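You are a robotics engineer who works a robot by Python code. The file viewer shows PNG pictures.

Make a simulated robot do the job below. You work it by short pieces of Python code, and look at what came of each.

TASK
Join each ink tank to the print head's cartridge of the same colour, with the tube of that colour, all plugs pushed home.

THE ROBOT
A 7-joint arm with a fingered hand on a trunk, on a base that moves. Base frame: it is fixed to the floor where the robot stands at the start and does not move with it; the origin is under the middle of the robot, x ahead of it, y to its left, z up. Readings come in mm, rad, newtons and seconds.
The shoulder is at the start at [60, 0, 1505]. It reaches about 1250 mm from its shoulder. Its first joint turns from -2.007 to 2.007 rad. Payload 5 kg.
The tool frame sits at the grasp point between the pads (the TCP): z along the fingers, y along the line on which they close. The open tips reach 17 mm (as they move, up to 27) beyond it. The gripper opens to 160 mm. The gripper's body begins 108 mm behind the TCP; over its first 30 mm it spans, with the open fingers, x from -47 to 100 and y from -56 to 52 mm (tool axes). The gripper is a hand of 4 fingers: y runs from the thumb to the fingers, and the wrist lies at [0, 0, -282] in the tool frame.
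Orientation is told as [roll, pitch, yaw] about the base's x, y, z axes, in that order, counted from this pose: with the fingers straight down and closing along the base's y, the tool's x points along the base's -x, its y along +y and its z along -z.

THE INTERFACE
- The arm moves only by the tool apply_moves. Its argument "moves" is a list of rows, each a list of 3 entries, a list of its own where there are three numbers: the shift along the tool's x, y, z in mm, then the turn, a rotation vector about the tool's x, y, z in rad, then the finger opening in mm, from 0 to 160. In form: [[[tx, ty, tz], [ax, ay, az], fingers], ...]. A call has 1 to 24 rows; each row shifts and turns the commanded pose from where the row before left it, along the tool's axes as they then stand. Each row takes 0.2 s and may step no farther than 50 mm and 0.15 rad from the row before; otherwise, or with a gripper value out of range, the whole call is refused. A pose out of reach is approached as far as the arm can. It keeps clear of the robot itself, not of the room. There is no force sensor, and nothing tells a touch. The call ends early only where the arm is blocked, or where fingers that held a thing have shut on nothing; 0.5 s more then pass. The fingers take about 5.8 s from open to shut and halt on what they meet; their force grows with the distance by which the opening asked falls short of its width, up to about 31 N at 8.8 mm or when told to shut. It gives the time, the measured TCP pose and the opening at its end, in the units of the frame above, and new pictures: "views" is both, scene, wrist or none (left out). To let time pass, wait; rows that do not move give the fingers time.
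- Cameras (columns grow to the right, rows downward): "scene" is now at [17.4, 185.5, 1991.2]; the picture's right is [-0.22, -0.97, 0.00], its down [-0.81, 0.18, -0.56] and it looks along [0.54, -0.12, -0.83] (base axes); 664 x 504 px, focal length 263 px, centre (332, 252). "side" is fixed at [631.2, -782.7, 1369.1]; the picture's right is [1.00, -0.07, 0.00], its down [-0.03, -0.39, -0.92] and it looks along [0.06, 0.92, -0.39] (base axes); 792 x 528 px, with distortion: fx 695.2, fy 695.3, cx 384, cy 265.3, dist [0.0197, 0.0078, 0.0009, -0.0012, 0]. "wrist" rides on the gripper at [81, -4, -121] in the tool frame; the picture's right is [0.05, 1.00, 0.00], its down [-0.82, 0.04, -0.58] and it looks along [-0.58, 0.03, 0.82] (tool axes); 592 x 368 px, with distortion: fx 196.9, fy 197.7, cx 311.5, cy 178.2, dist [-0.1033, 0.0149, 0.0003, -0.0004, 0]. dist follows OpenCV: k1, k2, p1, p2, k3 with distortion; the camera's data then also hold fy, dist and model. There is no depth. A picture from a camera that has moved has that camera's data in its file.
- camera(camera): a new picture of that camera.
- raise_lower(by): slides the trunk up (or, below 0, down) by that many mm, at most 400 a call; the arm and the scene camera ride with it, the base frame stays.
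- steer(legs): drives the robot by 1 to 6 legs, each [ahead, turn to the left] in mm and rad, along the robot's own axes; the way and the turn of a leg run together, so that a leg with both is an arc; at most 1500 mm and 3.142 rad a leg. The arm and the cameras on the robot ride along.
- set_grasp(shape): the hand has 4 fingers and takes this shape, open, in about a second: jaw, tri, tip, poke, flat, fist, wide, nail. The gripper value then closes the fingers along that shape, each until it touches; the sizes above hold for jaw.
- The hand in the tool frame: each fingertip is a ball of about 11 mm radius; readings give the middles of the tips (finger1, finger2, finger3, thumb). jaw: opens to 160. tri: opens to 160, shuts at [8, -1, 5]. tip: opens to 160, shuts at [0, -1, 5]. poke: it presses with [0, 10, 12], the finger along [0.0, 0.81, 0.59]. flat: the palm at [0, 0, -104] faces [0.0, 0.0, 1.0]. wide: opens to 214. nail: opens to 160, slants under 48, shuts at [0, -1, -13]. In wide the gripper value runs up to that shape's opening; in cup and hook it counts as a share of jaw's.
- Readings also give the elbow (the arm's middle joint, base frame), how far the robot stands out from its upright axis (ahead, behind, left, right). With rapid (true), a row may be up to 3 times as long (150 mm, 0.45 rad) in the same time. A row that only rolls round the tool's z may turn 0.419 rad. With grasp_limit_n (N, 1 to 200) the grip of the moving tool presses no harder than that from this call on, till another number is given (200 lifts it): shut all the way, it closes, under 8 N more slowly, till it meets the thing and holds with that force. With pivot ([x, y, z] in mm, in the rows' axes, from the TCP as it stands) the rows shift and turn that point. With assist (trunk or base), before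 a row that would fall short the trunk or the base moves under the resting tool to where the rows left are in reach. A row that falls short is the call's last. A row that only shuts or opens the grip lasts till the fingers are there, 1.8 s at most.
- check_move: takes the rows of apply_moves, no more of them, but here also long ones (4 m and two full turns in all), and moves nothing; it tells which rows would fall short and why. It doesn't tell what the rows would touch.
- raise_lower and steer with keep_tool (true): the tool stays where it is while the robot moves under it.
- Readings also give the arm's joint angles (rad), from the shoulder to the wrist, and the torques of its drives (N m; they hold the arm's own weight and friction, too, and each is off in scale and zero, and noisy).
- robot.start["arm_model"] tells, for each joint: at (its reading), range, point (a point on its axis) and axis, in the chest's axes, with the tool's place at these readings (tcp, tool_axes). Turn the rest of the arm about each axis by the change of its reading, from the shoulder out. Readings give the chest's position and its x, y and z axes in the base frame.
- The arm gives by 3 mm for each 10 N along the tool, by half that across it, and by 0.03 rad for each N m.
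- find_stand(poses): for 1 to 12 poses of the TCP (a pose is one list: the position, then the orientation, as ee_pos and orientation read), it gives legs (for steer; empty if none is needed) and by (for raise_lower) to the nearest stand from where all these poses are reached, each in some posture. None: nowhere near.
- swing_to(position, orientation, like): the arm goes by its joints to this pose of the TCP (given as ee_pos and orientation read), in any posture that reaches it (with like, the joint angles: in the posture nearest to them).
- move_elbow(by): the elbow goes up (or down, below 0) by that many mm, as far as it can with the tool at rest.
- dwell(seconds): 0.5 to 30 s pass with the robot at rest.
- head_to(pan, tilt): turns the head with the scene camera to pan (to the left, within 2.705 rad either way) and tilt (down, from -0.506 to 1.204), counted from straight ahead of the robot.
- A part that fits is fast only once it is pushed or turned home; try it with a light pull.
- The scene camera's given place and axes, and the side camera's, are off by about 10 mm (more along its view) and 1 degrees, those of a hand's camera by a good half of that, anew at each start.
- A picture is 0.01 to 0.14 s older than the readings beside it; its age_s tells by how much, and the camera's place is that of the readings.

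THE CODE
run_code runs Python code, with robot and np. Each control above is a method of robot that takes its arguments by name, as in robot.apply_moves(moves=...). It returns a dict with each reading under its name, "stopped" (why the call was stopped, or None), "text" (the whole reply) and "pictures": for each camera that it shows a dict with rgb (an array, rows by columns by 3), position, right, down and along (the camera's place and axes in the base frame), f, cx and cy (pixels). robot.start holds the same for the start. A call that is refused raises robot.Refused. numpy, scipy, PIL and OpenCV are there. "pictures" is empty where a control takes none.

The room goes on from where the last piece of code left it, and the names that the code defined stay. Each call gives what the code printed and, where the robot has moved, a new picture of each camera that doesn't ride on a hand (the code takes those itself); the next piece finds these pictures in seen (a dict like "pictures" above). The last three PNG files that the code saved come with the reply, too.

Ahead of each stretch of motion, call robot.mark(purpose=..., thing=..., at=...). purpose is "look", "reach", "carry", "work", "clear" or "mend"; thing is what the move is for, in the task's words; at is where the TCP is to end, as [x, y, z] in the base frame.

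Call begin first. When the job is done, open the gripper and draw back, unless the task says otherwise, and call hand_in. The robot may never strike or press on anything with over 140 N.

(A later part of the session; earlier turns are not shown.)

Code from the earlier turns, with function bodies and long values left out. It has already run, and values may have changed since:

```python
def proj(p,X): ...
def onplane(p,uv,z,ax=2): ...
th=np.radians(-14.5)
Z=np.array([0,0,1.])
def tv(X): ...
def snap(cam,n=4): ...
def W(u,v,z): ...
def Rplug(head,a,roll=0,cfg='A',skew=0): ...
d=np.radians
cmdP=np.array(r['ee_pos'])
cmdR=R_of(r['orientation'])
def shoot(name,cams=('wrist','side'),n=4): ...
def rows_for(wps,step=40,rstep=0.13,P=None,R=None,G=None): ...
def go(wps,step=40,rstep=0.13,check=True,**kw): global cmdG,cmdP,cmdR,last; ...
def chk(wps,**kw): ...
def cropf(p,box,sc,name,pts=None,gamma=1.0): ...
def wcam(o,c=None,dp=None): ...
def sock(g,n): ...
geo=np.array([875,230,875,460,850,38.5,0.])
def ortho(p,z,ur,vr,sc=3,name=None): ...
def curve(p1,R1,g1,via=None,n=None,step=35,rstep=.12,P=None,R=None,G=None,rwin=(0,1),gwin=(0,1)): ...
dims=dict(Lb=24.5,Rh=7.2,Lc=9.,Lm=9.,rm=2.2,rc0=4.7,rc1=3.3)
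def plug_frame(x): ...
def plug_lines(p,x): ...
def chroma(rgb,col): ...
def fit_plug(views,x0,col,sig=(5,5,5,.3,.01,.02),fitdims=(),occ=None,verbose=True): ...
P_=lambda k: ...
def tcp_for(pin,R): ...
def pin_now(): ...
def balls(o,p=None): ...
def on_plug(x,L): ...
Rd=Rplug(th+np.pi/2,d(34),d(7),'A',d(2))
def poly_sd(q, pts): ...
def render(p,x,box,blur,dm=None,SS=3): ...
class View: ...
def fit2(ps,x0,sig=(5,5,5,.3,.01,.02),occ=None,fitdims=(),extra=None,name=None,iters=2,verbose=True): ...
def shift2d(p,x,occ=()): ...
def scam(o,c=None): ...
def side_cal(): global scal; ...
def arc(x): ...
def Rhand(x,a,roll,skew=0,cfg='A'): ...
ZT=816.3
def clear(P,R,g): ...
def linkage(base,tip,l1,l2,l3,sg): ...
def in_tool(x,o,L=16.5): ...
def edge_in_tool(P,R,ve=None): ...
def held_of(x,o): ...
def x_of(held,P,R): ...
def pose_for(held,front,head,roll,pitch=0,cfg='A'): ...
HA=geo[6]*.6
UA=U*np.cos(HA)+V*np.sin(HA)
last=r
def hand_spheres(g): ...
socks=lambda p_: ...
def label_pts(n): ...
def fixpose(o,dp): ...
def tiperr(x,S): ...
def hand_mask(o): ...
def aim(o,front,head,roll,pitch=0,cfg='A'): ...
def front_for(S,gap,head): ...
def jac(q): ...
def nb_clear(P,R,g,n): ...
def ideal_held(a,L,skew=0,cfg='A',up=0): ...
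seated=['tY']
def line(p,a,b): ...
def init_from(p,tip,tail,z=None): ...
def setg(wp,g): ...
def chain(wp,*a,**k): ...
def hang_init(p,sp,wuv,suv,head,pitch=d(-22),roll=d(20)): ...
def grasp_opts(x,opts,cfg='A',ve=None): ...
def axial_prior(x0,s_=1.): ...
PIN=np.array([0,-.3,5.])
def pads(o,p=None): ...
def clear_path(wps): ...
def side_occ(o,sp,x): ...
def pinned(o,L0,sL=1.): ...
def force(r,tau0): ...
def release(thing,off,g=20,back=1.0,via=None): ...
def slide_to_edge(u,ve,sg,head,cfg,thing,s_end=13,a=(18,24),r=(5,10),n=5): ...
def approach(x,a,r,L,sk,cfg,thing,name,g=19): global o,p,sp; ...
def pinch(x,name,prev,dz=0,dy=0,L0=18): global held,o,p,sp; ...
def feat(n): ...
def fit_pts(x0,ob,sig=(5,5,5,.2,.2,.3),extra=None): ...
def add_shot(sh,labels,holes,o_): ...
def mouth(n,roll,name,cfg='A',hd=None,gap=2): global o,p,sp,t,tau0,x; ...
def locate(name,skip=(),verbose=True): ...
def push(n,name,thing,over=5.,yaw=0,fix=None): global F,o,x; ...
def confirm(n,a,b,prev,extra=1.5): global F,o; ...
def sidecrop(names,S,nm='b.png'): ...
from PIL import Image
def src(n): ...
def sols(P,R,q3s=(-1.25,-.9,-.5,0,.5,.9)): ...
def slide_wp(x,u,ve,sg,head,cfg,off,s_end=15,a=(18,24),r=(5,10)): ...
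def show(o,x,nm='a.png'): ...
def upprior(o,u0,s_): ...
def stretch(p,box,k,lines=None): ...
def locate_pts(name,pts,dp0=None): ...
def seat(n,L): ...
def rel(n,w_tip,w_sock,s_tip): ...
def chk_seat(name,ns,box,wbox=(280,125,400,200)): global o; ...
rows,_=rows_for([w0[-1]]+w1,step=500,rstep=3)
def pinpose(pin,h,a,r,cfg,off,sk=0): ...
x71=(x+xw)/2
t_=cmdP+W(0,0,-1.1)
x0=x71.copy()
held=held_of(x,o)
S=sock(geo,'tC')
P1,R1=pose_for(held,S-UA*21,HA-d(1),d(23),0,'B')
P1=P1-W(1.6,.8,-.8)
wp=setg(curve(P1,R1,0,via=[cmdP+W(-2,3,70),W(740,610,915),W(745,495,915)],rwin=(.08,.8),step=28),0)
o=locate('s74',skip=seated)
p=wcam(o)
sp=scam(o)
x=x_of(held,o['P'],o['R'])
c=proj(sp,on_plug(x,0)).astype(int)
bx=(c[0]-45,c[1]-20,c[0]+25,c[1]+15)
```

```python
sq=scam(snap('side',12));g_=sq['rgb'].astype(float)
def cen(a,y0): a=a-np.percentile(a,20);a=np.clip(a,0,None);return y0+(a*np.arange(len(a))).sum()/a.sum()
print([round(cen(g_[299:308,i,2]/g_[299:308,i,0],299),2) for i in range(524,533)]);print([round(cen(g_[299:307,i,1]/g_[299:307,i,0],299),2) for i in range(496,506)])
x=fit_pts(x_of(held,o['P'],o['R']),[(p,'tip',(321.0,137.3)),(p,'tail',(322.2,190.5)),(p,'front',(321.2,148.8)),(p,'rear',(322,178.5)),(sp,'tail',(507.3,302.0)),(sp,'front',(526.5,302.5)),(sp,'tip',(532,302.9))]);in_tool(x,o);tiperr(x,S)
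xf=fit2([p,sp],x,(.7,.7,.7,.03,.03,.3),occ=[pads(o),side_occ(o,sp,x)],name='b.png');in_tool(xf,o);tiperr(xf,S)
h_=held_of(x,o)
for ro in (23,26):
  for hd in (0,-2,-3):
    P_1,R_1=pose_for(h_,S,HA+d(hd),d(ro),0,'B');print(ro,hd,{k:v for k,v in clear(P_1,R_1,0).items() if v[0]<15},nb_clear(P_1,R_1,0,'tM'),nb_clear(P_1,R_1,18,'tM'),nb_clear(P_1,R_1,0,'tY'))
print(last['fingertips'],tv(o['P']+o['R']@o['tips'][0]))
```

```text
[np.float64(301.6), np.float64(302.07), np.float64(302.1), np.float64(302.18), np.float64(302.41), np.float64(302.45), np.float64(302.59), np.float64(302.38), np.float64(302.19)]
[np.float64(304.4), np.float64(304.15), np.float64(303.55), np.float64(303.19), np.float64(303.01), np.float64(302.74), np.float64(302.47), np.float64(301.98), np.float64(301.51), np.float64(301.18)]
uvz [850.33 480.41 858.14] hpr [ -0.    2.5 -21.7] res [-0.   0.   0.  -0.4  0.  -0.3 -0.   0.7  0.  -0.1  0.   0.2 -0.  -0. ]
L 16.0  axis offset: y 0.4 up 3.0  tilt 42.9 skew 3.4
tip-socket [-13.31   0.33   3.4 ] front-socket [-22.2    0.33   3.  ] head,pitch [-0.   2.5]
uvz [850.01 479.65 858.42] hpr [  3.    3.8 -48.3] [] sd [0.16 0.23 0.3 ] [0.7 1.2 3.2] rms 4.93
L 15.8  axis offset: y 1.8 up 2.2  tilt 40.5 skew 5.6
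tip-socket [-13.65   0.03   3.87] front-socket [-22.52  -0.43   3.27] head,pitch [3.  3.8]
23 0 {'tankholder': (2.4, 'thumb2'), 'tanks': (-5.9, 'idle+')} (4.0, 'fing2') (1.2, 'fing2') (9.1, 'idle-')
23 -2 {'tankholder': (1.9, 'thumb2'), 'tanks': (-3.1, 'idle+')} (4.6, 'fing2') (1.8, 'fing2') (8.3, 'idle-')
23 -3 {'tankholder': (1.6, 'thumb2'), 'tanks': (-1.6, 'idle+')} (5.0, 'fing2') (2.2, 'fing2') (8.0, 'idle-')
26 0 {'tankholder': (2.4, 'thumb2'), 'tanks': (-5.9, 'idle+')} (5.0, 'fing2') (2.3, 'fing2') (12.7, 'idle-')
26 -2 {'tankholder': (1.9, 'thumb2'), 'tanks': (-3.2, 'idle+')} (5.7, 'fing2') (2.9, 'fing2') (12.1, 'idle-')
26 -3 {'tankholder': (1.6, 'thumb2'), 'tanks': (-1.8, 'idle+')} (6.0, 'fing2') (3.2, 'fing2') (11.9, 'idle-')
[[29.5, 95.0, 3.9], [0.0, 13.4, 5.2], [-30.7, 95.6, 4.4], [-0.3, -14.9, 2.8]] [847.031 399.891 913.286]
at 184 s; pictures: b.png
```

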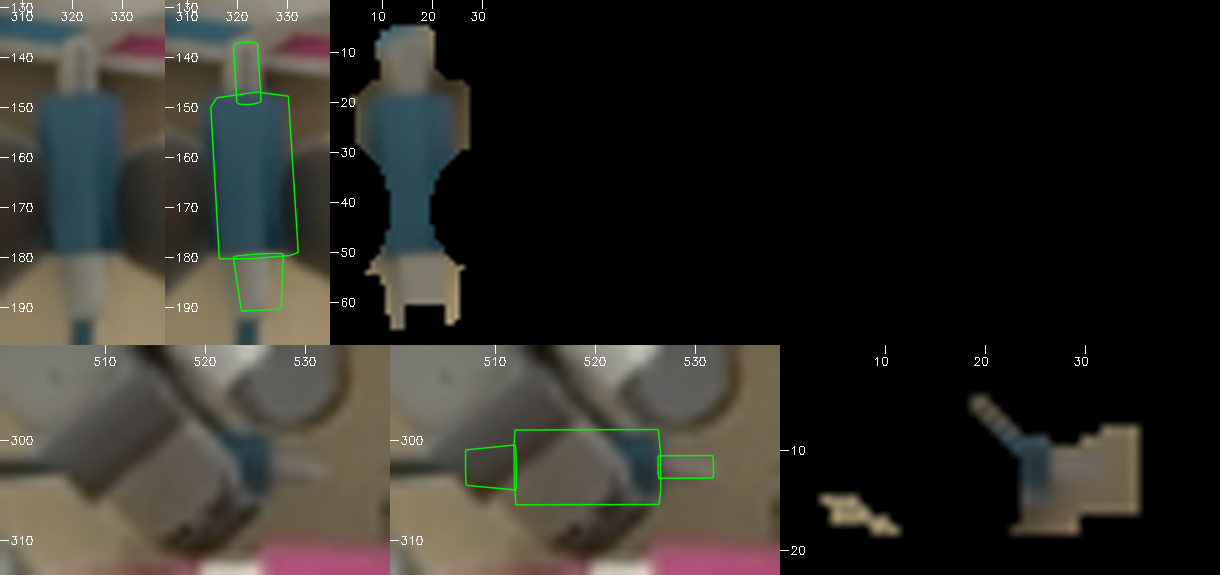

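```python
held=held_of(x,o)
P1,R1=aim(o,front_for(S,2,HA-d(1))-Z*dims['Lm']*np.sin(d(1)),HA-d(1),d(24),d(1),'B');print(tv(P1-cmdP))
go(setg(curve(P1,R1,0,n=3),0));tau0=np.array(last['joint torques'])
shoot('s75');o=locate('s75',skip=seated+['tC']);p=wcam(o);sp=scam(o);x=x_of(held,o['P'],o['R']);t=tiperr(x,S)
Image.fromarray(np.hstack([stretch(p,(300,120,345,200),12),stretch(p,(300,120,345,200),12,socks(p)+plug_lines(p,x))])).save('b.png')
sq=scam(snap('side',12));c=proj(sp,on_plug(x,0)).astype(int);bx=(c[0]-40,c[1]-18,c[0]+20,c[1]+14)
Image.fromarray(np.vstack([stretch(sq,bx,18),stretch(sq,bx,18,plug_lines(sp,x)+socks(sp))])).save('a.png')
```

```text
[11.321  0.308 -2.64 ]
t 185.2 stop None uvz [842.4 481.  854.2] err [ 1.  -0.3 -0.8] roterr(deg uvz) [0.06 0.   0.1 ] g 9.3 
  q [-1.363, 1.562, -1.424, 1.639, 1.028, 0.684, 1.766] tips [0.0, 13.4, 5.2] [-0.3, -14.9, 2.8] tau [-2.31, -40.73, -22.75, -0.44, -0.86, -1.12, -0.07]
located ['LtC', 'LtK'] dp [0.01 0.72 0.72] [ 0.04 -0.13 -0.07] rms 0.23
tip-socket [-1.82  0.44 -0.26] front-socket [-10.71   0.67  -0.42] head,pitch [-1.4  1. ]
at 185 s; pictures: scene, side, b.png, a.png
```

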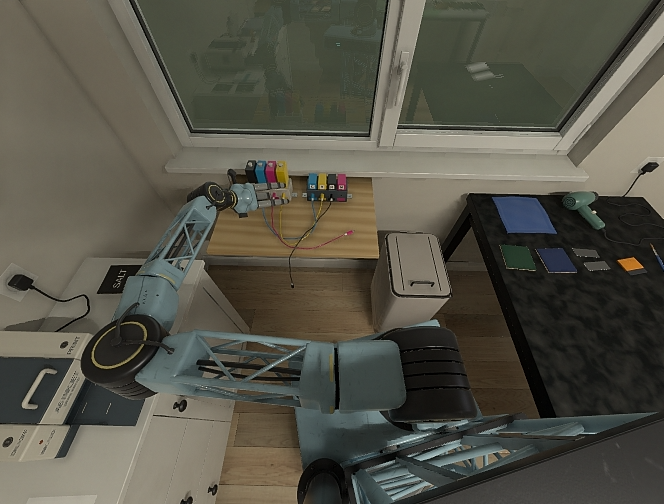

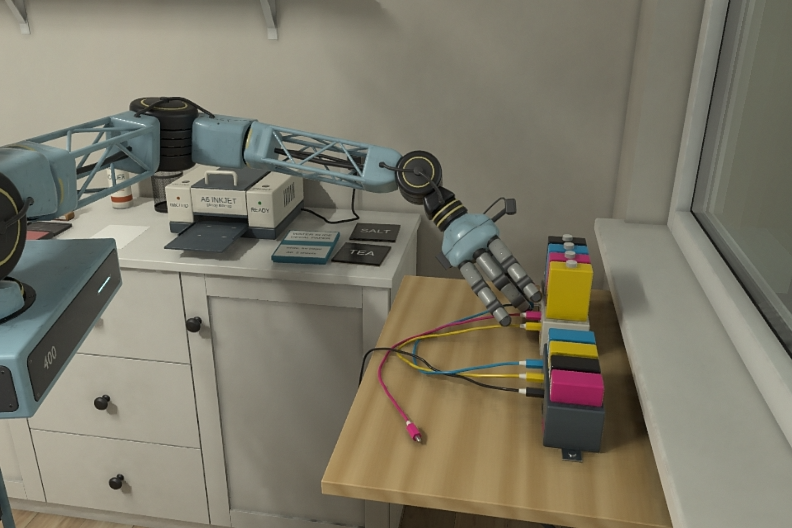

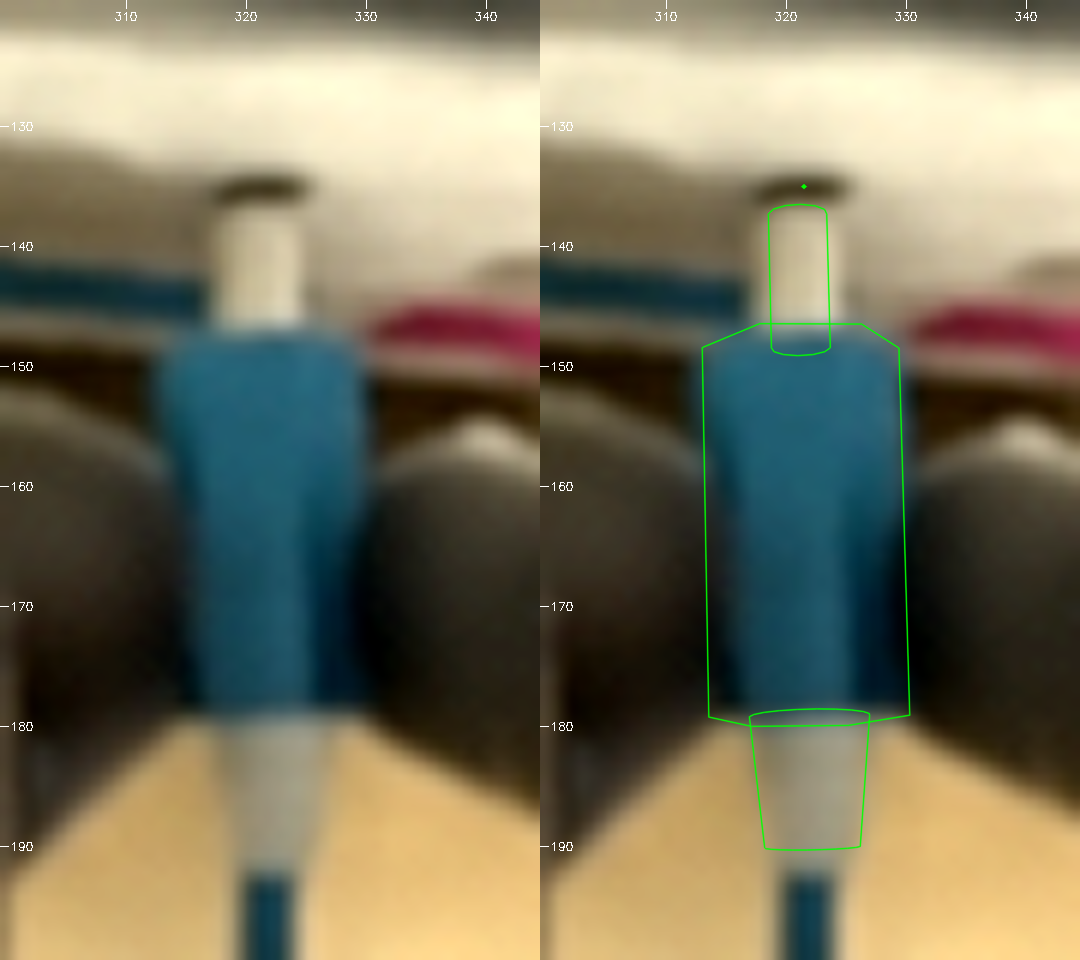

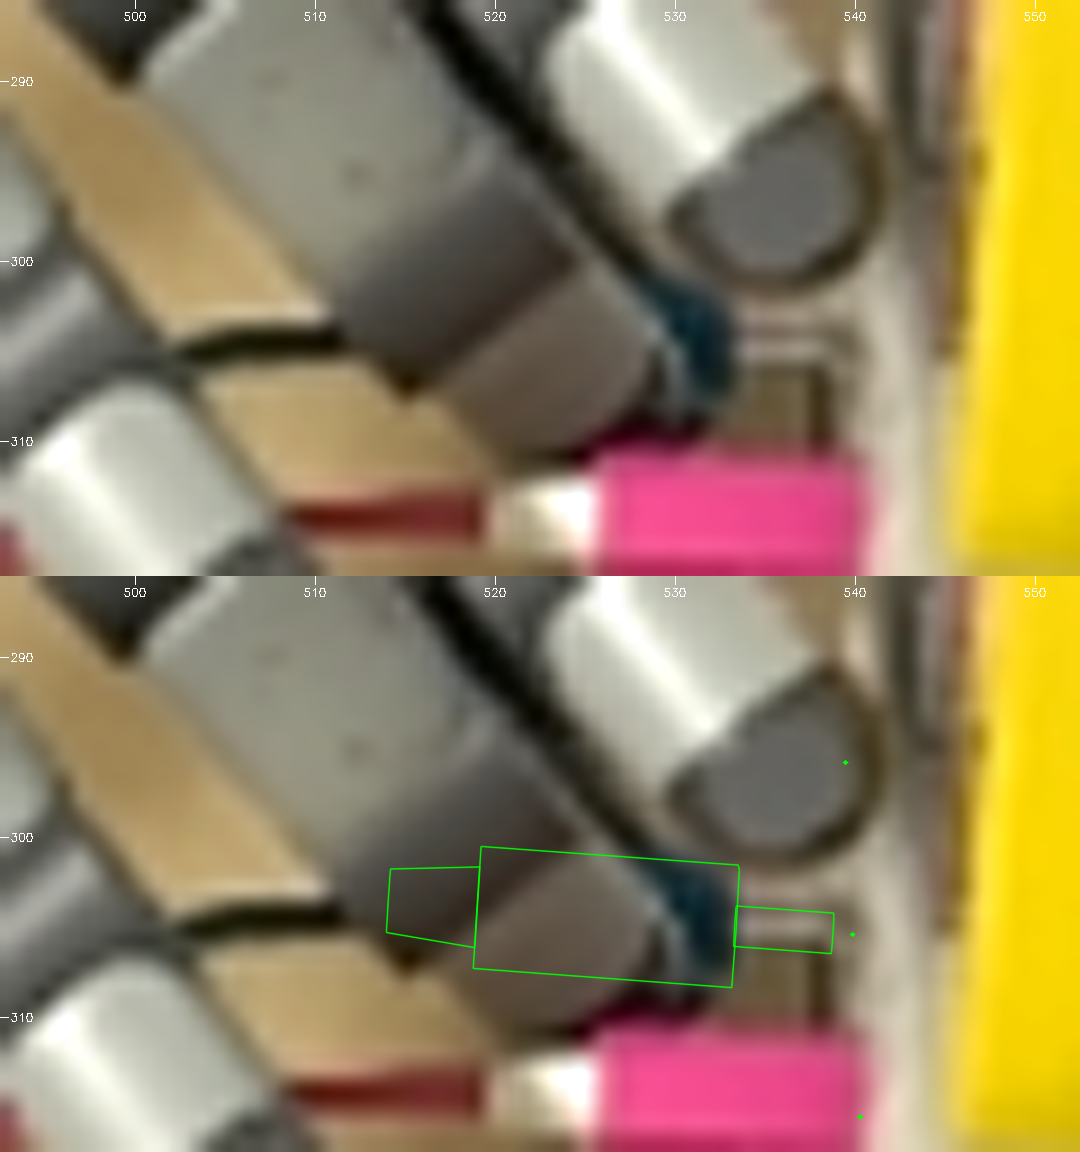

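```python
push('tC','s76','cyan tube, plug into the cyan tank',over=4,yaw=-1.7,fix=W(0,-.3,-.1))
chk_seat('s76b',('tC','tM','tY'),(510,285,552,332))
```

```text
t 187.0 stop None uvz [853.5 482.  855. ] err [-2.7  0.9  0.1] roterr(deg uvz) [-0.22  0.05 -0.03] g 9.8 
  q [-1.337, 1.592, -1.454, 1.592, 1.021, 0.735, 1.806] tips [-0.1, 15.0, 5.1] [-0.3, -14.9, 2.8] tau [3.81, -41.15, -25.75, -0.83, -0.96, -3.78, -0.09]
force on world uvz [13.  -0.2 -0.2]
located ['LtK'] dp [-0.57  0.32 -0.02] [ 0.06 -0.01 -0.02] rms 0.22
tip-socket [ 8.68  0.08 -0.28] front-socket [-0.2   0.57 -0.41] head,pitch [-3.2  0.9]
at 187 s; pictures: scene, side, b.png, c.png, a.png
```

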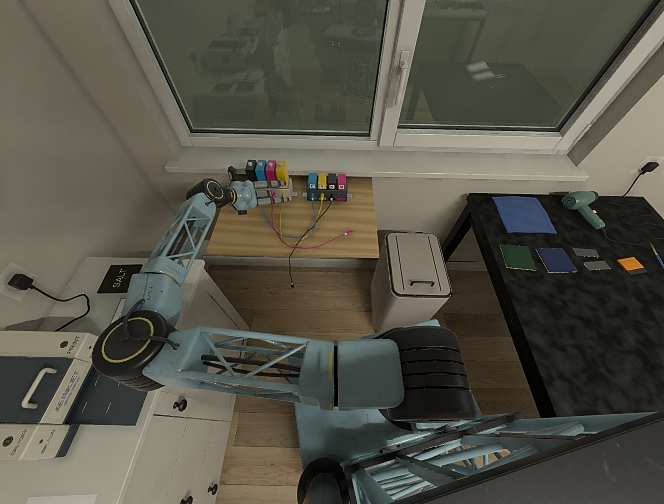

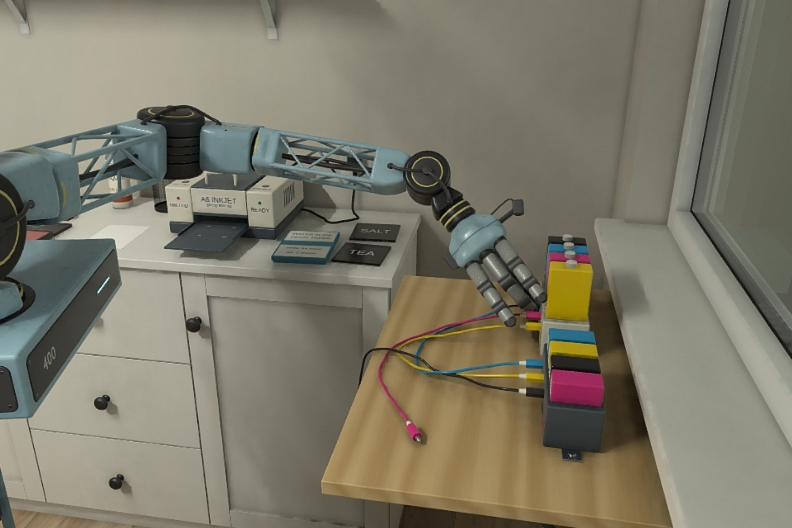

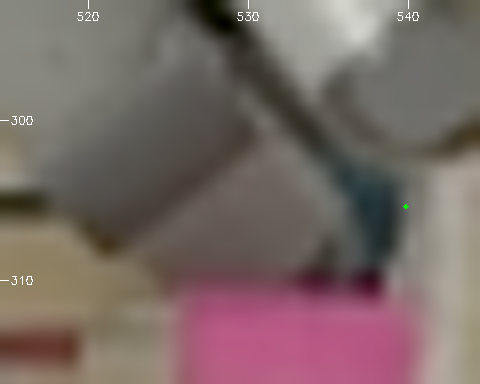

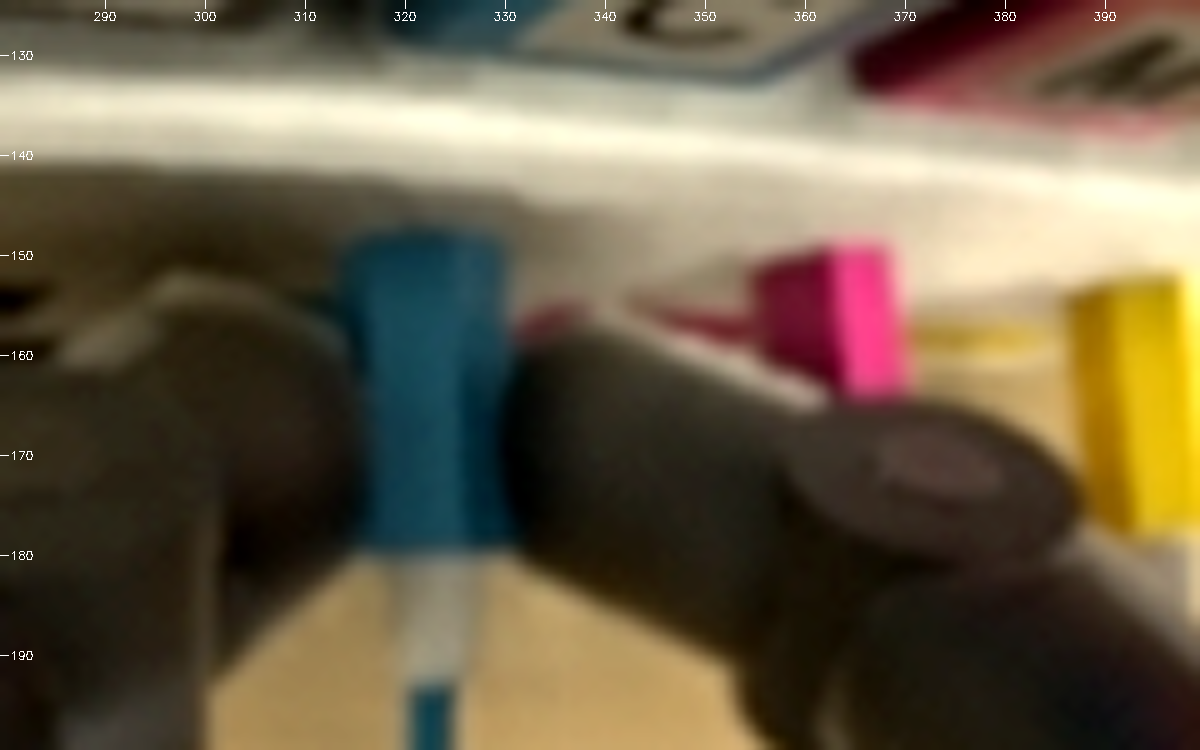

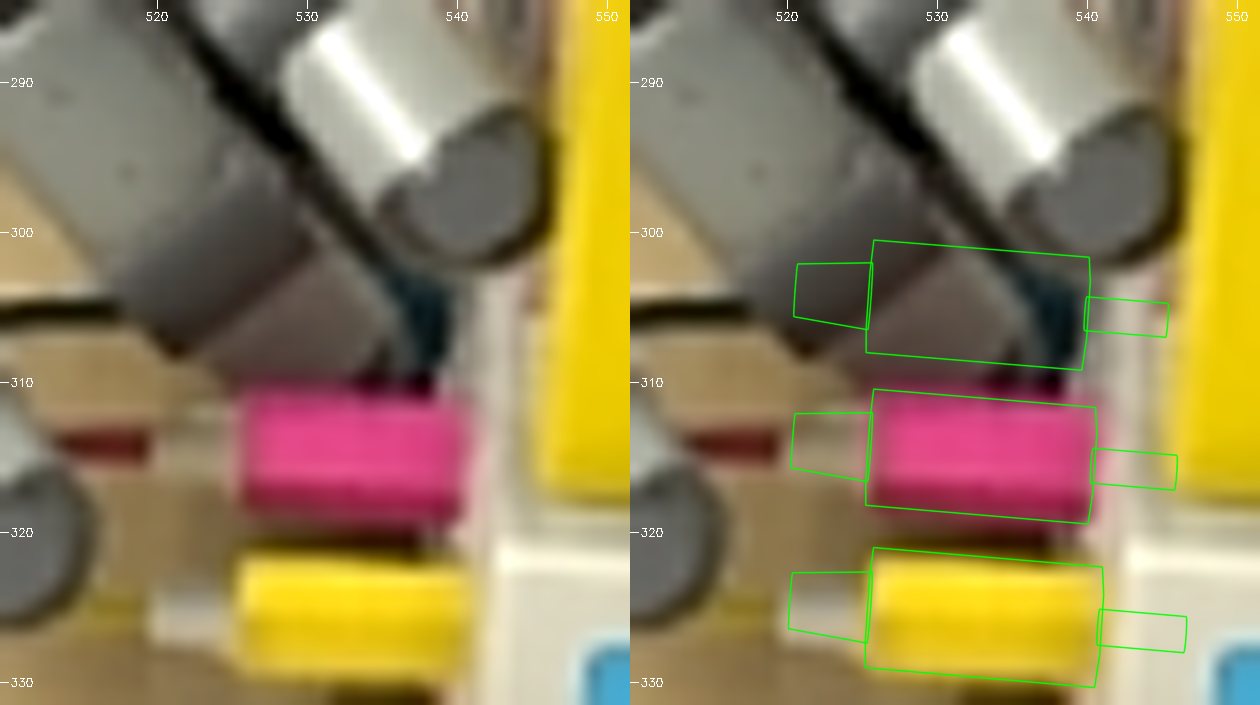

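```python
go([(cmdP-UA*7.0,None,0,3)]);F=force(last,tau0)
chk_seat('s77',('tC','tM','tY'),(510,285,552,332));o=locate('s77',skip=seated+['tC']);tiperr(x_of(held,o['P'],o['R']),S);
```

```text
t 187.7 stop None uvz [854.  481.7 854.1] err [ 4.8  0.6 -0.8] roterr(deg uvz) [-0.13 -0.29  0.03] g 9.7 
  q [-1.344, 1.592, -1.452, 1.599, 1.023, 0.728, 1.808] tips [-0.2, 13.6, 4.7] [-0.3, -14.9, 2.8] tau [-3.81, -40.5, -19.99, 2.04, -1.01, 0.8, -0.06]
force on world uvz [-7.3 -2.5 -1. ]
located ['LtK'] dp [-1.38  0.07  0.87] [ 0.06 -0.01 -0.03] rms 0.2
tip-socket [ 8.36 -0.43 -0.12] front-socket [-0.52  0.06 -0.3 ] head,pitch [-3.2  1.2]
at 188 s; pictures: scene, side, c.png, a.png
```

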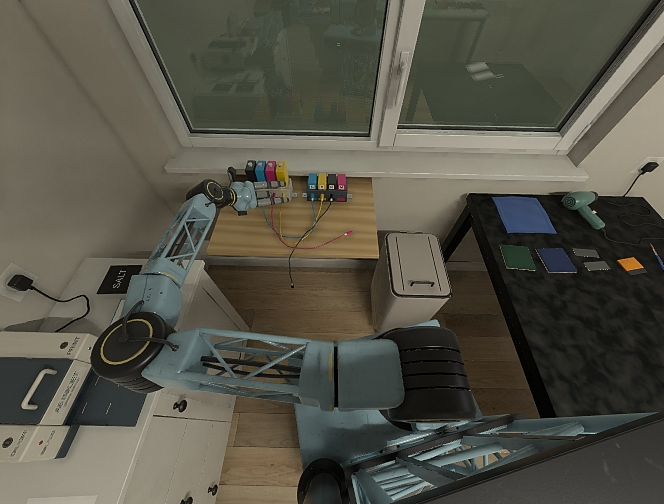

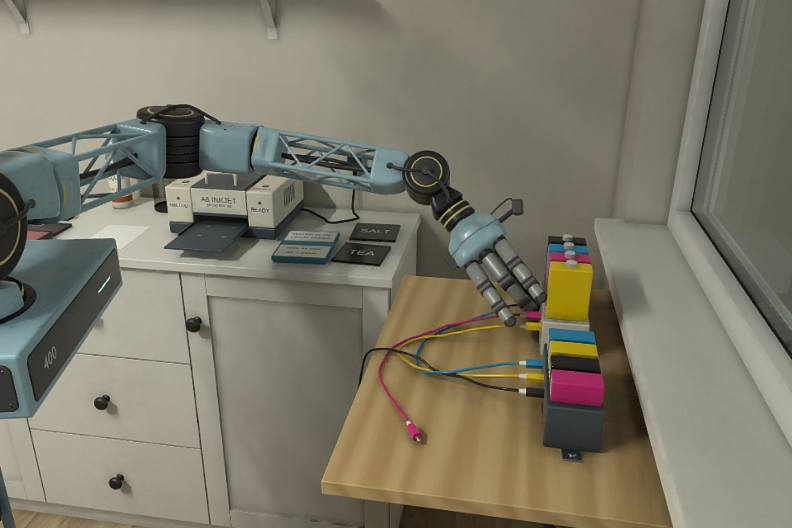

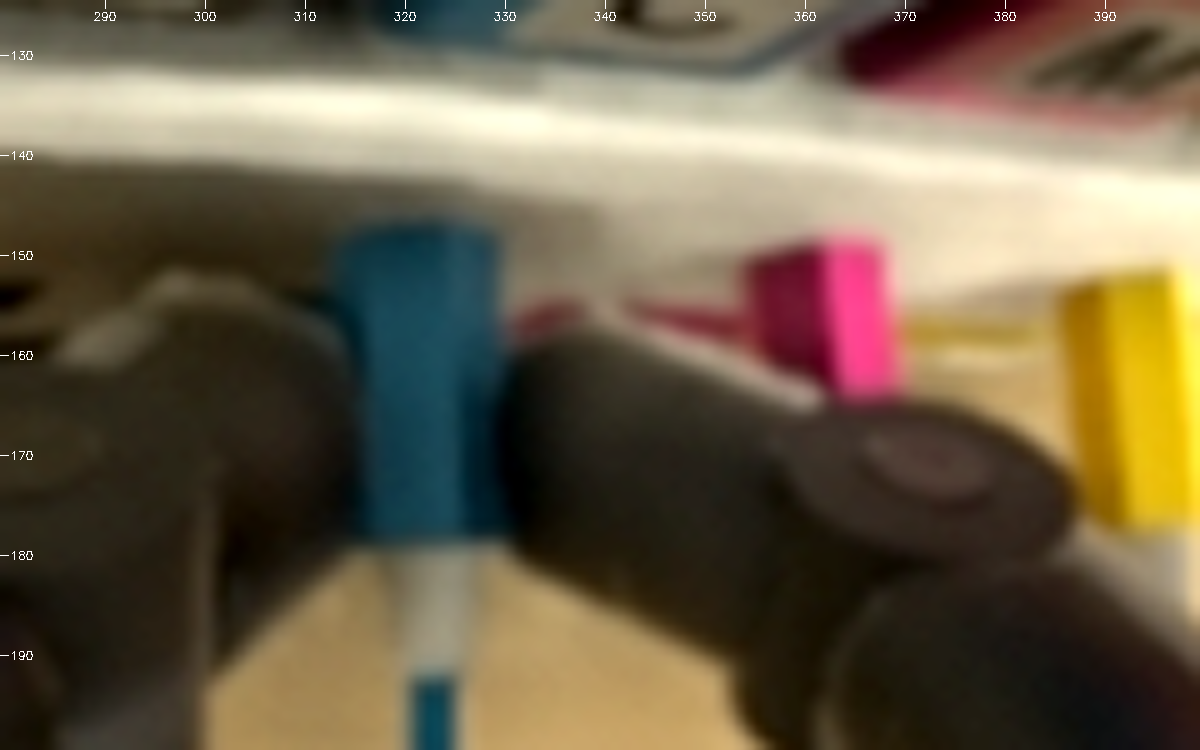

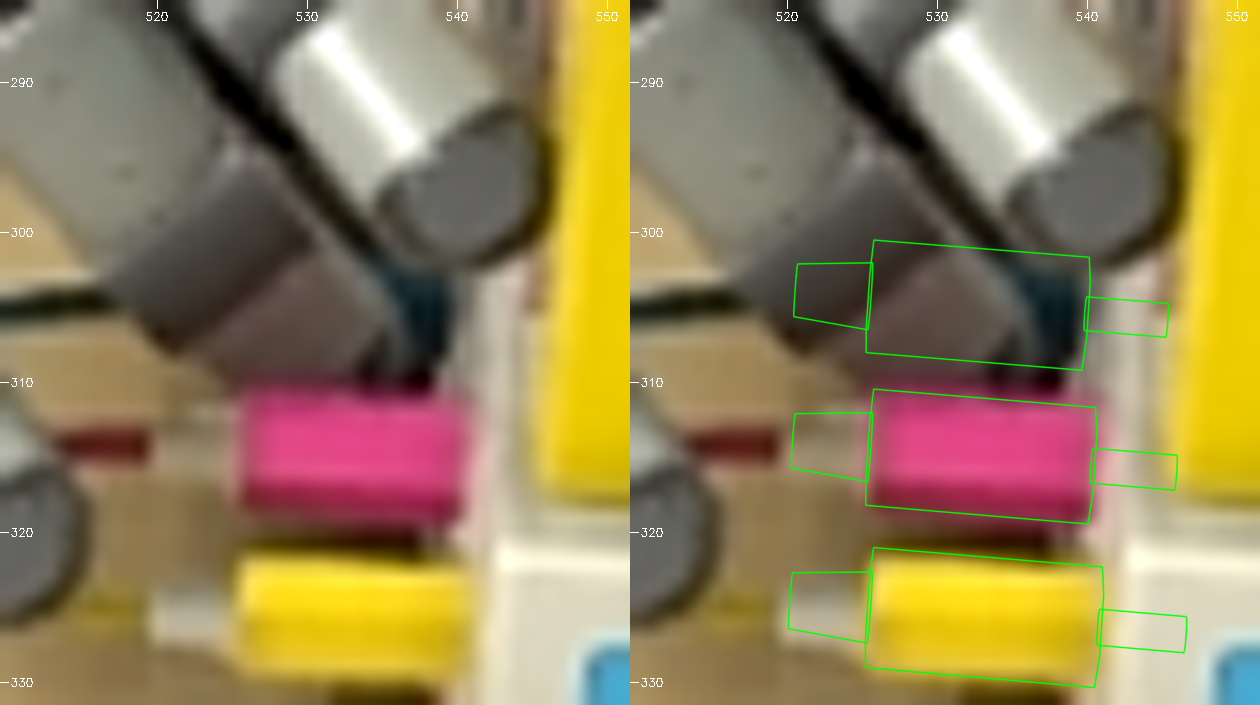

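```python
seated.append('tC')
sq=scam(snap('side',12))
xmR=fit2([sq],init_from(sq,(418.5,440.3),(408,422.3)),(5,5,.3,.3,.01,.3),name='a.png')
print('tube',[tv(onplane(sq,uv,ZT+2.5))[:2].round(0) for uv in [(400,410),(390,395),(383,380),(380,370),(384,360),(392,351)]])
cropf(sq,(315,330,435,500),6,'b.png',[proj(sq,np.array([W(612.5,v,ZT) for v in (36,200,400,200)]))],.8)
_=ortho(sq,ZT+3,(580,900),(20,560),2.2,'c.png')
S=sock(geo,'hM')
for a_ in (26,30,34,38):
    h_=ideal_held(d(a_),17,0,'A')
    for ro in (33,37,41):
        P_1,R_1=pose_for(h_,S,HA,d(ro),0,'A');print(a_,ro,{k:v for k,v in clear(P_1,R_1,0).items() if v[0]<25},nb_clear(P_1,R_1,19,'hK'))
```

```text
uvz [712.29 131.7  822.19] hpr [-61.9   0.8   1.9] [] sd [0.09 0.42 0.3 ] [0.4 0.4 2.7] rms 8.21
tube [array([681., 191.]), array([662., 225.]), array([645., 261.]), array([635., 288.]), array([636., 318.]), array([643., 347.])]
26 33 {'head': (5.0, 'thumb2'), 'carts': (0.6, 'idle-'), 'table': (17.9, 'thumb2')} (6.3, 'fing2')
26 37 {'head': (5.0, 'thumb2'), 'carts': (5.5, 'idle-'), 'table': (16.9, 'thumb2')} (7.5, 'fing2')
26 41 {'head': (5.0, 'thumb2'), 'carts': (10.1, 'idle-'), 'table': (16.0, 'thumb2')} (8.8, 'fing2')
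30 33 {'head': (5.0, 'thumb2'), 'carts': (2.1, 'idle-'), 'table': (17.8, 'thumb2')} (6.3, 'fing2')
30 37 {'head': (5.0, 'thumb2'), 'carts': (7.0, 'idle-'), 'table': (16.9, 'thumb2')} (7.6, 'fing2')
30 41 {'head': (5.0, 'thumb2'), 'carts': (11.5, 'idle-'), 'table': (15.9, 'thumb2')} (8.9, 'fing2')
34 33 {'head': (5.1, 'thumb2'), 'carts': (3.6, 'idle-'), 'table': (17.8, 'thumb2')} (6.4, 'fing2')
34 37 {'head': (5.1, 'thumb2'), 'carts': (8.4, 'idle-'), 'table': (16.8, 'thumb2')} (7.6, 'fing2')
34 41 {'head': (5.1, 'thumb2'), 'carts': (12.8, 'idle-'), 'table': (15.9, 'thumb2')} (8.9, 'fing2')
38 33 {'head': (5.1, 'thumb2'), 'carts': (5.0, 'idle-'), 'table': (17.8, 'thumb2')} (6.4, 'fing2')
38 37 {'head': (5.1, 'thumb2'), 'carts': (9.7, 'idle-'), 'table': (16.8, 'thumb2')} (7.7, 'fing2')
38 41 {'head': (5.1, 'thumb2'), 'carts': (14.1, 'idle-'), 'table': (15.9, 'thumb2')} (8.9, 'fing2')
at 188 s; pictures: a.png, b.png, c.png
```

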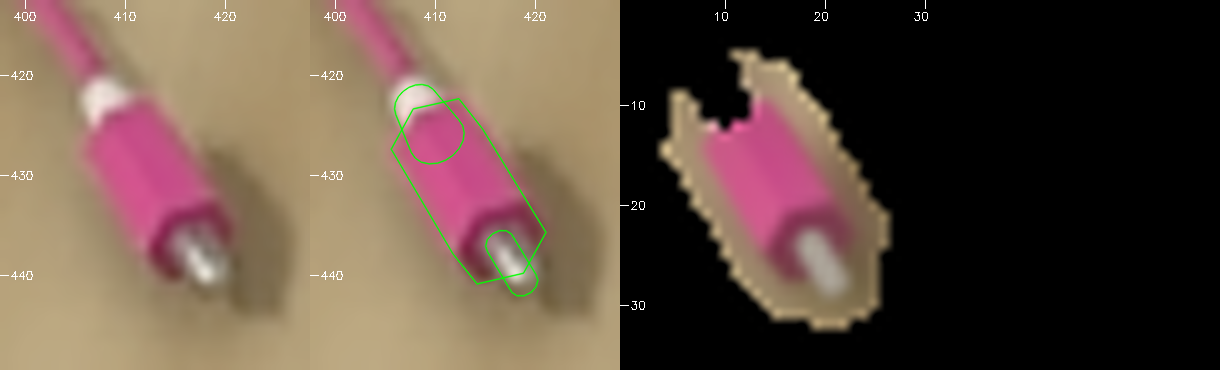

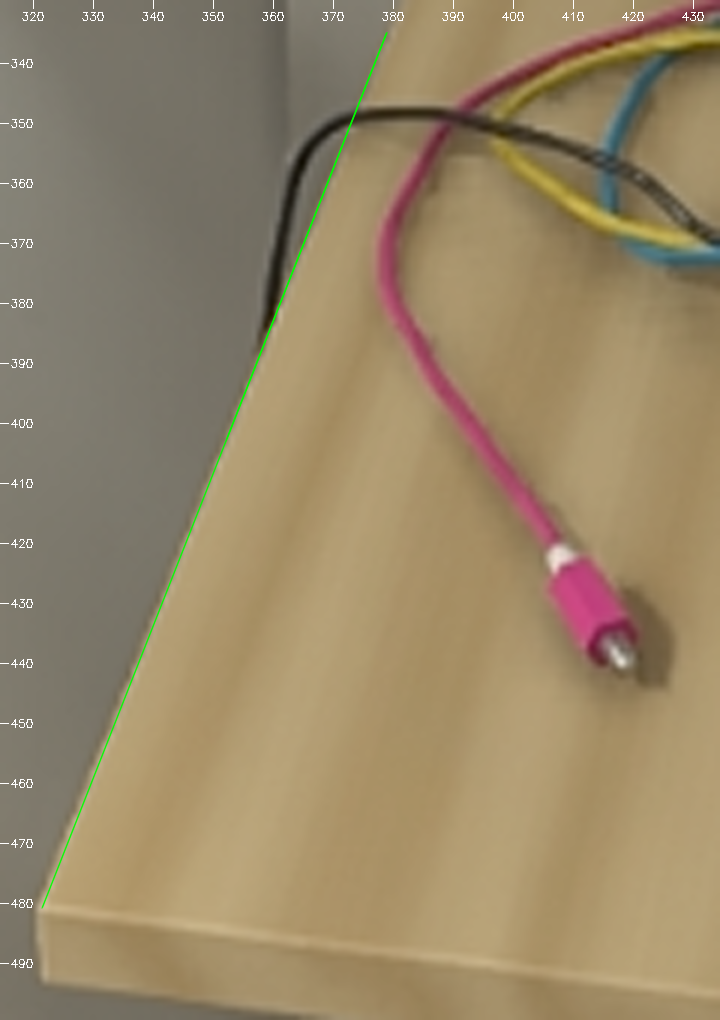

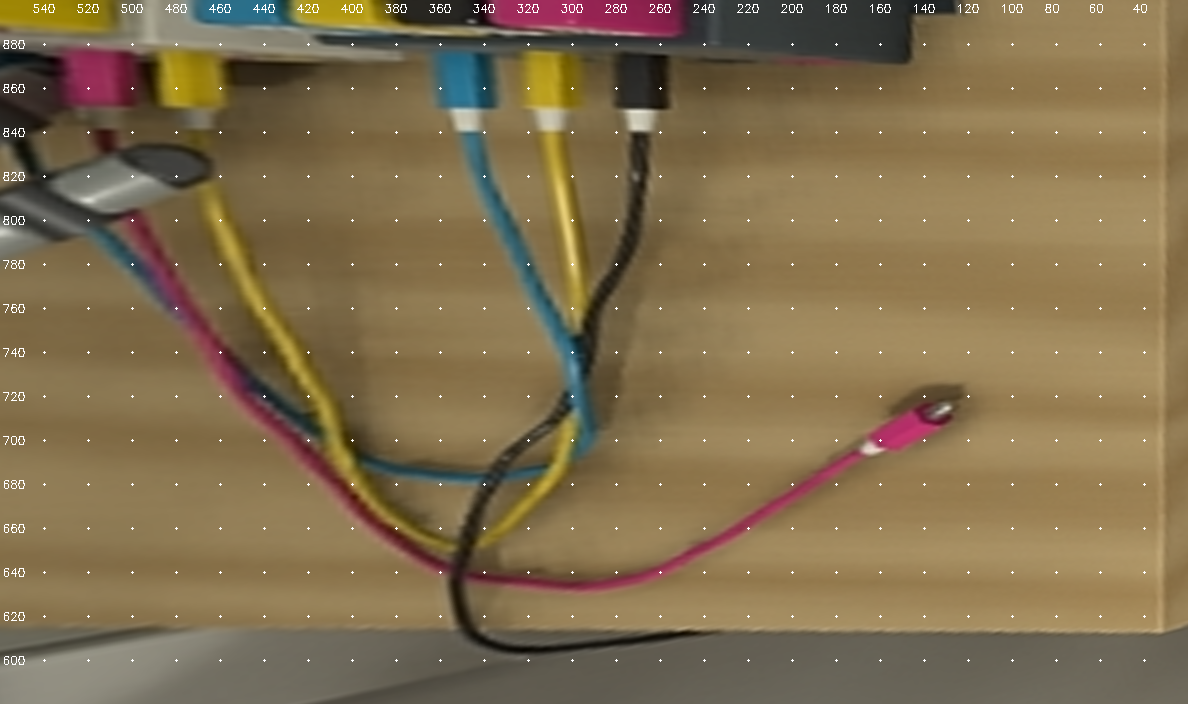

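```python
P0=cmdP+UA*2.4
w0=[(P0,cmdR,0)]+chain([(P0,cmdR,17.5)],P0+W(-36,15,48),cmdR,17.5,via=[P0+W(-11,8,20)],step=20)
def fpose(Fc,h,a,r,g,off=0,cfg='A',sk=0):
    R=Rplug(th+d(h),d(a),d(r),cfg,d(sk));return Fc-R@np.array([0,g/2+10.6,6.3])+off,R
nl=np.array([-np.sin(xmR[3]),np.cos(xmR[3])]);F0=on_plug(xmR,12.5)+W(*(nl*18.5),0);F0[2]=ZT+13.6
Pst,R1=fpose(F0+Z*14,-88,32,2,20,W(-1,-.5,.5))
w1=setg(curve(Pst,R1,20,via=[W(740,480,965),W(700,200,965),W(702,150,915)],rwin=(0.15,.92),step=40,P=w0[-1][0],R=w0[-1][1]),20)
clear_path(w0);clear_path(w0+w1)
rows,_=rows_for([w0[-1]]+w1,step=500,rstep=3);print(len(rows),robot.check_move(moves=rows)['text'])
_,ps=rows_for(w1,P=w0[-1][0],R=w0[-1][1]);print(min(clear(a,b,20)['tanks'][0] for a,b,c in ps),min(clear(a,b,20)['carts'][0] for a,b,c in ps))
```

```text
{'tankholder': (2.5, 'thumb2', '2/12'), 'tanks': (0.5, 'idle+', '1/12'), 'table': (14.8, 'thumb2', '2/12'), 'tY': (7.5, 'idle-', '1/12'), 'tM': (1.4, 'fing2', '2/12'), 'tC': (-1.8, 'fing2', '1/12')}
{'tankholder': (2.5, 'thumb2', '2/83'), 'tanks': (0.5, 'idle+', '1/83'), 'table': (14.8, 'thumb2', '2/83'), 'tY': (7.5, 'idle-', '1/83'), 'hK': (2.4, 'idle+', '83/83'), 'tM': (1.4, 'fing2', '2/83'), 'tC': (-1.8, 'fing2', '1/83')}
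Traceback (most recent call last):
  File "code136", line 9, in <module>
    rows,_=rows_for([w0[-1]]+w1,step=500,rstep=3);print(len(rows),robot.check_move(moves=rows)['text'])
                                                                  ~~~~~~~~~~~~~~~~^^^^^^^^^^^^
Refused: the rows must be a list of 1 to 24 entries
at 188 s; pictures: none, as the robot has not moved
```

```python
Pst,R1=fpose(F0+Z*14,-97,32,2,22,W(-1,-.5,.5))
w1=setg(curve(Pst,R1,22,via=[W(740,480,960),W(700,200,960),W(702,148,912)],rwin=(0.15,.92),step=44,P=w0[-1][0],R=w0[-1][1]),22)
clear_path(w0+w1)
rows,_=rows_for([w0[-1]]+w1,step=500,rstep=3);print(len(rows),robot.check_move(moves=rows)['text'])
_,ps=rows_for(w1,P=w0[-1][0],R=w0[-1][1]);print(min(clear(a,b,20)['tanks'][0] for a,b,c in ps),min(clear(a,b,20)['carts'][0] for a,b,c in ps))
Pd,Rd=fpose(F0,-97,32,2,22);print(clear(Pd,Rd,22),nb_clear(Pd,Rd,22,'hK'));T_=Pd+Rd@np.array([0,-23.8,4.2]);print('thumb',tv(T_),plug_frame(xmR)[1].T@(T_-on_plug(xmR,0)))
```

```text
{'tankholder': (2.5, 'thumb2', '2/82'), 'tanks': (0.5, 'idle+', '1/82'), 'table': (14.8, 'thumb2', '2/82'), 'tY': (7.5, 'idle-', '1/82'), 'hK': (12.6, 'idle+', '82/82'), 'tM': (1.4, 'fing2', '2/82'), 'tC': (-1.8, 'fing2', '1/82')}
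Traceback (most recent call last):
  File "code137", line 4, in <module>
    rows,_=rows_for([w0[-1]]+w1,step=500,rstep=3);print(len(rows),robot.check_move(moves=rows)['text'])
                                                                  ~~~~~~~~~~~~~~~~^^^^^^^^^^^^
Refused: the rows must be a list of 1 to 24 entries
at 188 s; pictures: none, as the robot has not moved
```

```python
def chk2(wps):
    k=int(np.ceil(len(wps)/24));w=wps[::-1][::k][::-1];rows,_=rows_for([a[:3] for a in w],step=500,rstep=3);print(len(wps),robot.check_move(moves=rows)['text'])
chk2([w0[-1]]+w1)
_,ps=rows_for(w1,P=w0[-1][0],R=w0[-1][1]);print(min(clear(a,b,20)['tanks'][0] for a,b,c in ps),min(clear(a,b,20)['carts'][0] for a,b,c in ps))
Pd,Rd=fpose(F0,-97,32,2,22);print(clear(Pd,Rd,22),nb_clear(Pd,Rd,22,'hK'));T_=Pd+Rd@np.array([0,-23.8,4.2]);print('thumb',tv(T_),plug_frame(xmR)[1].T@(T_-on_plug(xmR,0)))
```

```text
25 every row is in reach
fingertips at the last pose, as now bent (base frame): [[816.0, -37.0, 834.0], [730.0, -31.0, 846.0], [797.0, -84.0, 866.0], [704.0, -20.0, 847.0]]
50.8 38.2
{'tankholder': (153.8, 'cam'), 'tanks': (151.0, 'j6'), 'head': (32.9, 'idle+'), 'carts': (54.0, 'idle+'), 'sill': (146.9, 'idle+'), 'window': (261.9, 'idle+'), 'table': (1.2, 'thumb2'), 'cabinet': (362.6, 'j6'), 'tab': (285.2, 'cam')} (4.6, 'idle+')
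thumb [677.755 158.083 830.095] [-39.424 -17.736   9.079]
at 188 s; pictures: scene, side
```

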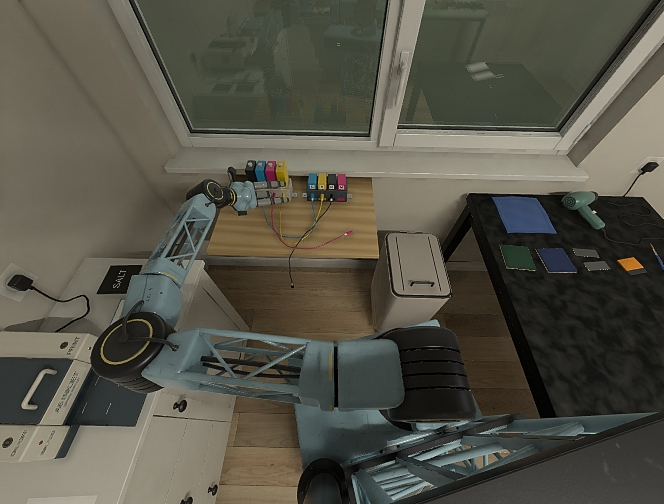

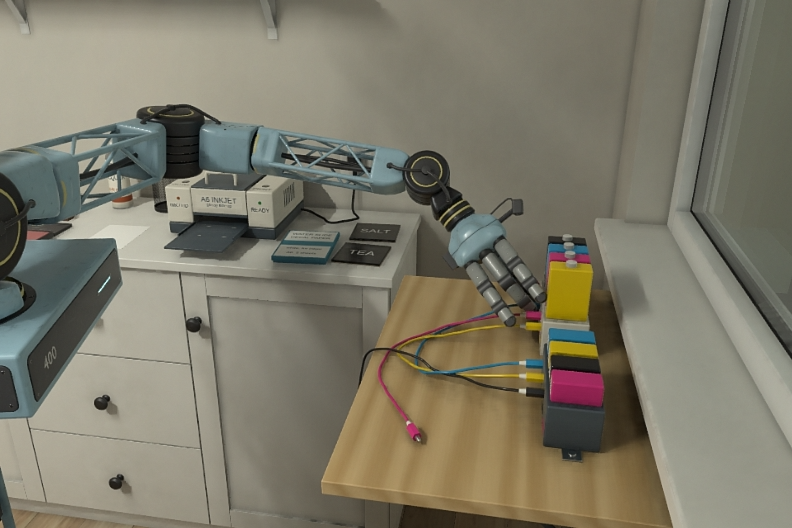

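```python
Pst,R1=fpose(F0+Z*14,-96,26,.5,22,W(-1,-.5,.5))
w1=setg(curve(Pst,R1,22,via=[W(740,480,960),W(700,200,960),W(702,148,912)],rwin=(0.15,.92),step=40,P=w0[-1][0],R=w0[-1][1]),22)
clear_path(w0+w1)
robot.mark(purpose='clear',thing='cyan tube, plug in the cyan tank',at=[float(v) for v in w0[-1][0]]);go(w0)
robot.mark(purpose='reach',thing='magenta tube, right plug',at=[float(v) for v in Pst-Z*14]);go(w1[1:] if len(w1)==25 else w1[1:-2]+w1[-1:] if len(w1)==26 else w1[1::2][:2]+w1[4:-2]+w1[-1:])
o=shoot('s78');p=wcam(o);sp=scam(o)
cropf(p,(0,0,592,368),2,'b.png',plug_lines(p,xmR),.7)
c=proj(sp,o['P']).astype(int);cropf(sp,(c[0]-60,c[1]-40,c[0]+50,c[1]+50),9,'c.png',balls(o,sp)+plug_lines(sp,xmR),.7)
sq=scam(snap('side',8));L_=sum([plug_lines(sq,np.r_[tv(sock(geo,n)),HA,0,0]) for n in ('tC','tM','tY')],[]);bx=(510,290,552,332)
Image.fromarray(np.hstack([stretch(sq,bx,15),stretch(sq,bx,15,L_)])).save('a.png')
```

```text
{'tankholder': (2.5, 'thumb2', '2/82'), 'tanks': (0.5, 'idle+', '1/82'), 'table': (14.8, 'thumb2', '2/82'), 'tY': (7.5, 'idle-', '1/82'), 'hK': (15.2, 'idle+', '82/82'), 'tM': (1.4, 'fing2', '2/82'), 'tC': (-1.8, 'fing2', '1/82')}
t 190.0 stop None uvz [815.9 496.6 902.8] err [ 0.4  0.6 -0.1] roterr(deg uvz) [-0.1  -0.22  0.18] g 17.0 
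  q [-1.417, 1.538, -1.492, 1.649, 0.97, 0.775, 1.812] tips [0.4, 18.5, 6.7] [-0.5, -19.4, 3.2] tau [-1.04, -38.95, -22.82, -1.16, -0.96, -0.99, -0.03]
t 194.7 stop None uvz [701.9 156.3 851. ] err [1.4 0.4 1.1] roterr(deg uvz) [-0.03 -0.12  0.16] g 22.4 
  q [-0.927, 0.949, -1.021, 2.014, 0.506, 0.791, 0.03] tips [0.1, 22.1, 5.2] [0.4, -23.6, 4.0] tau [-1.49, -32.77, -15.61, -6.54, -0.48, 0.06, 0.06]
at 195 s; pictures: scene, side, b.png, c.png, a.png
```

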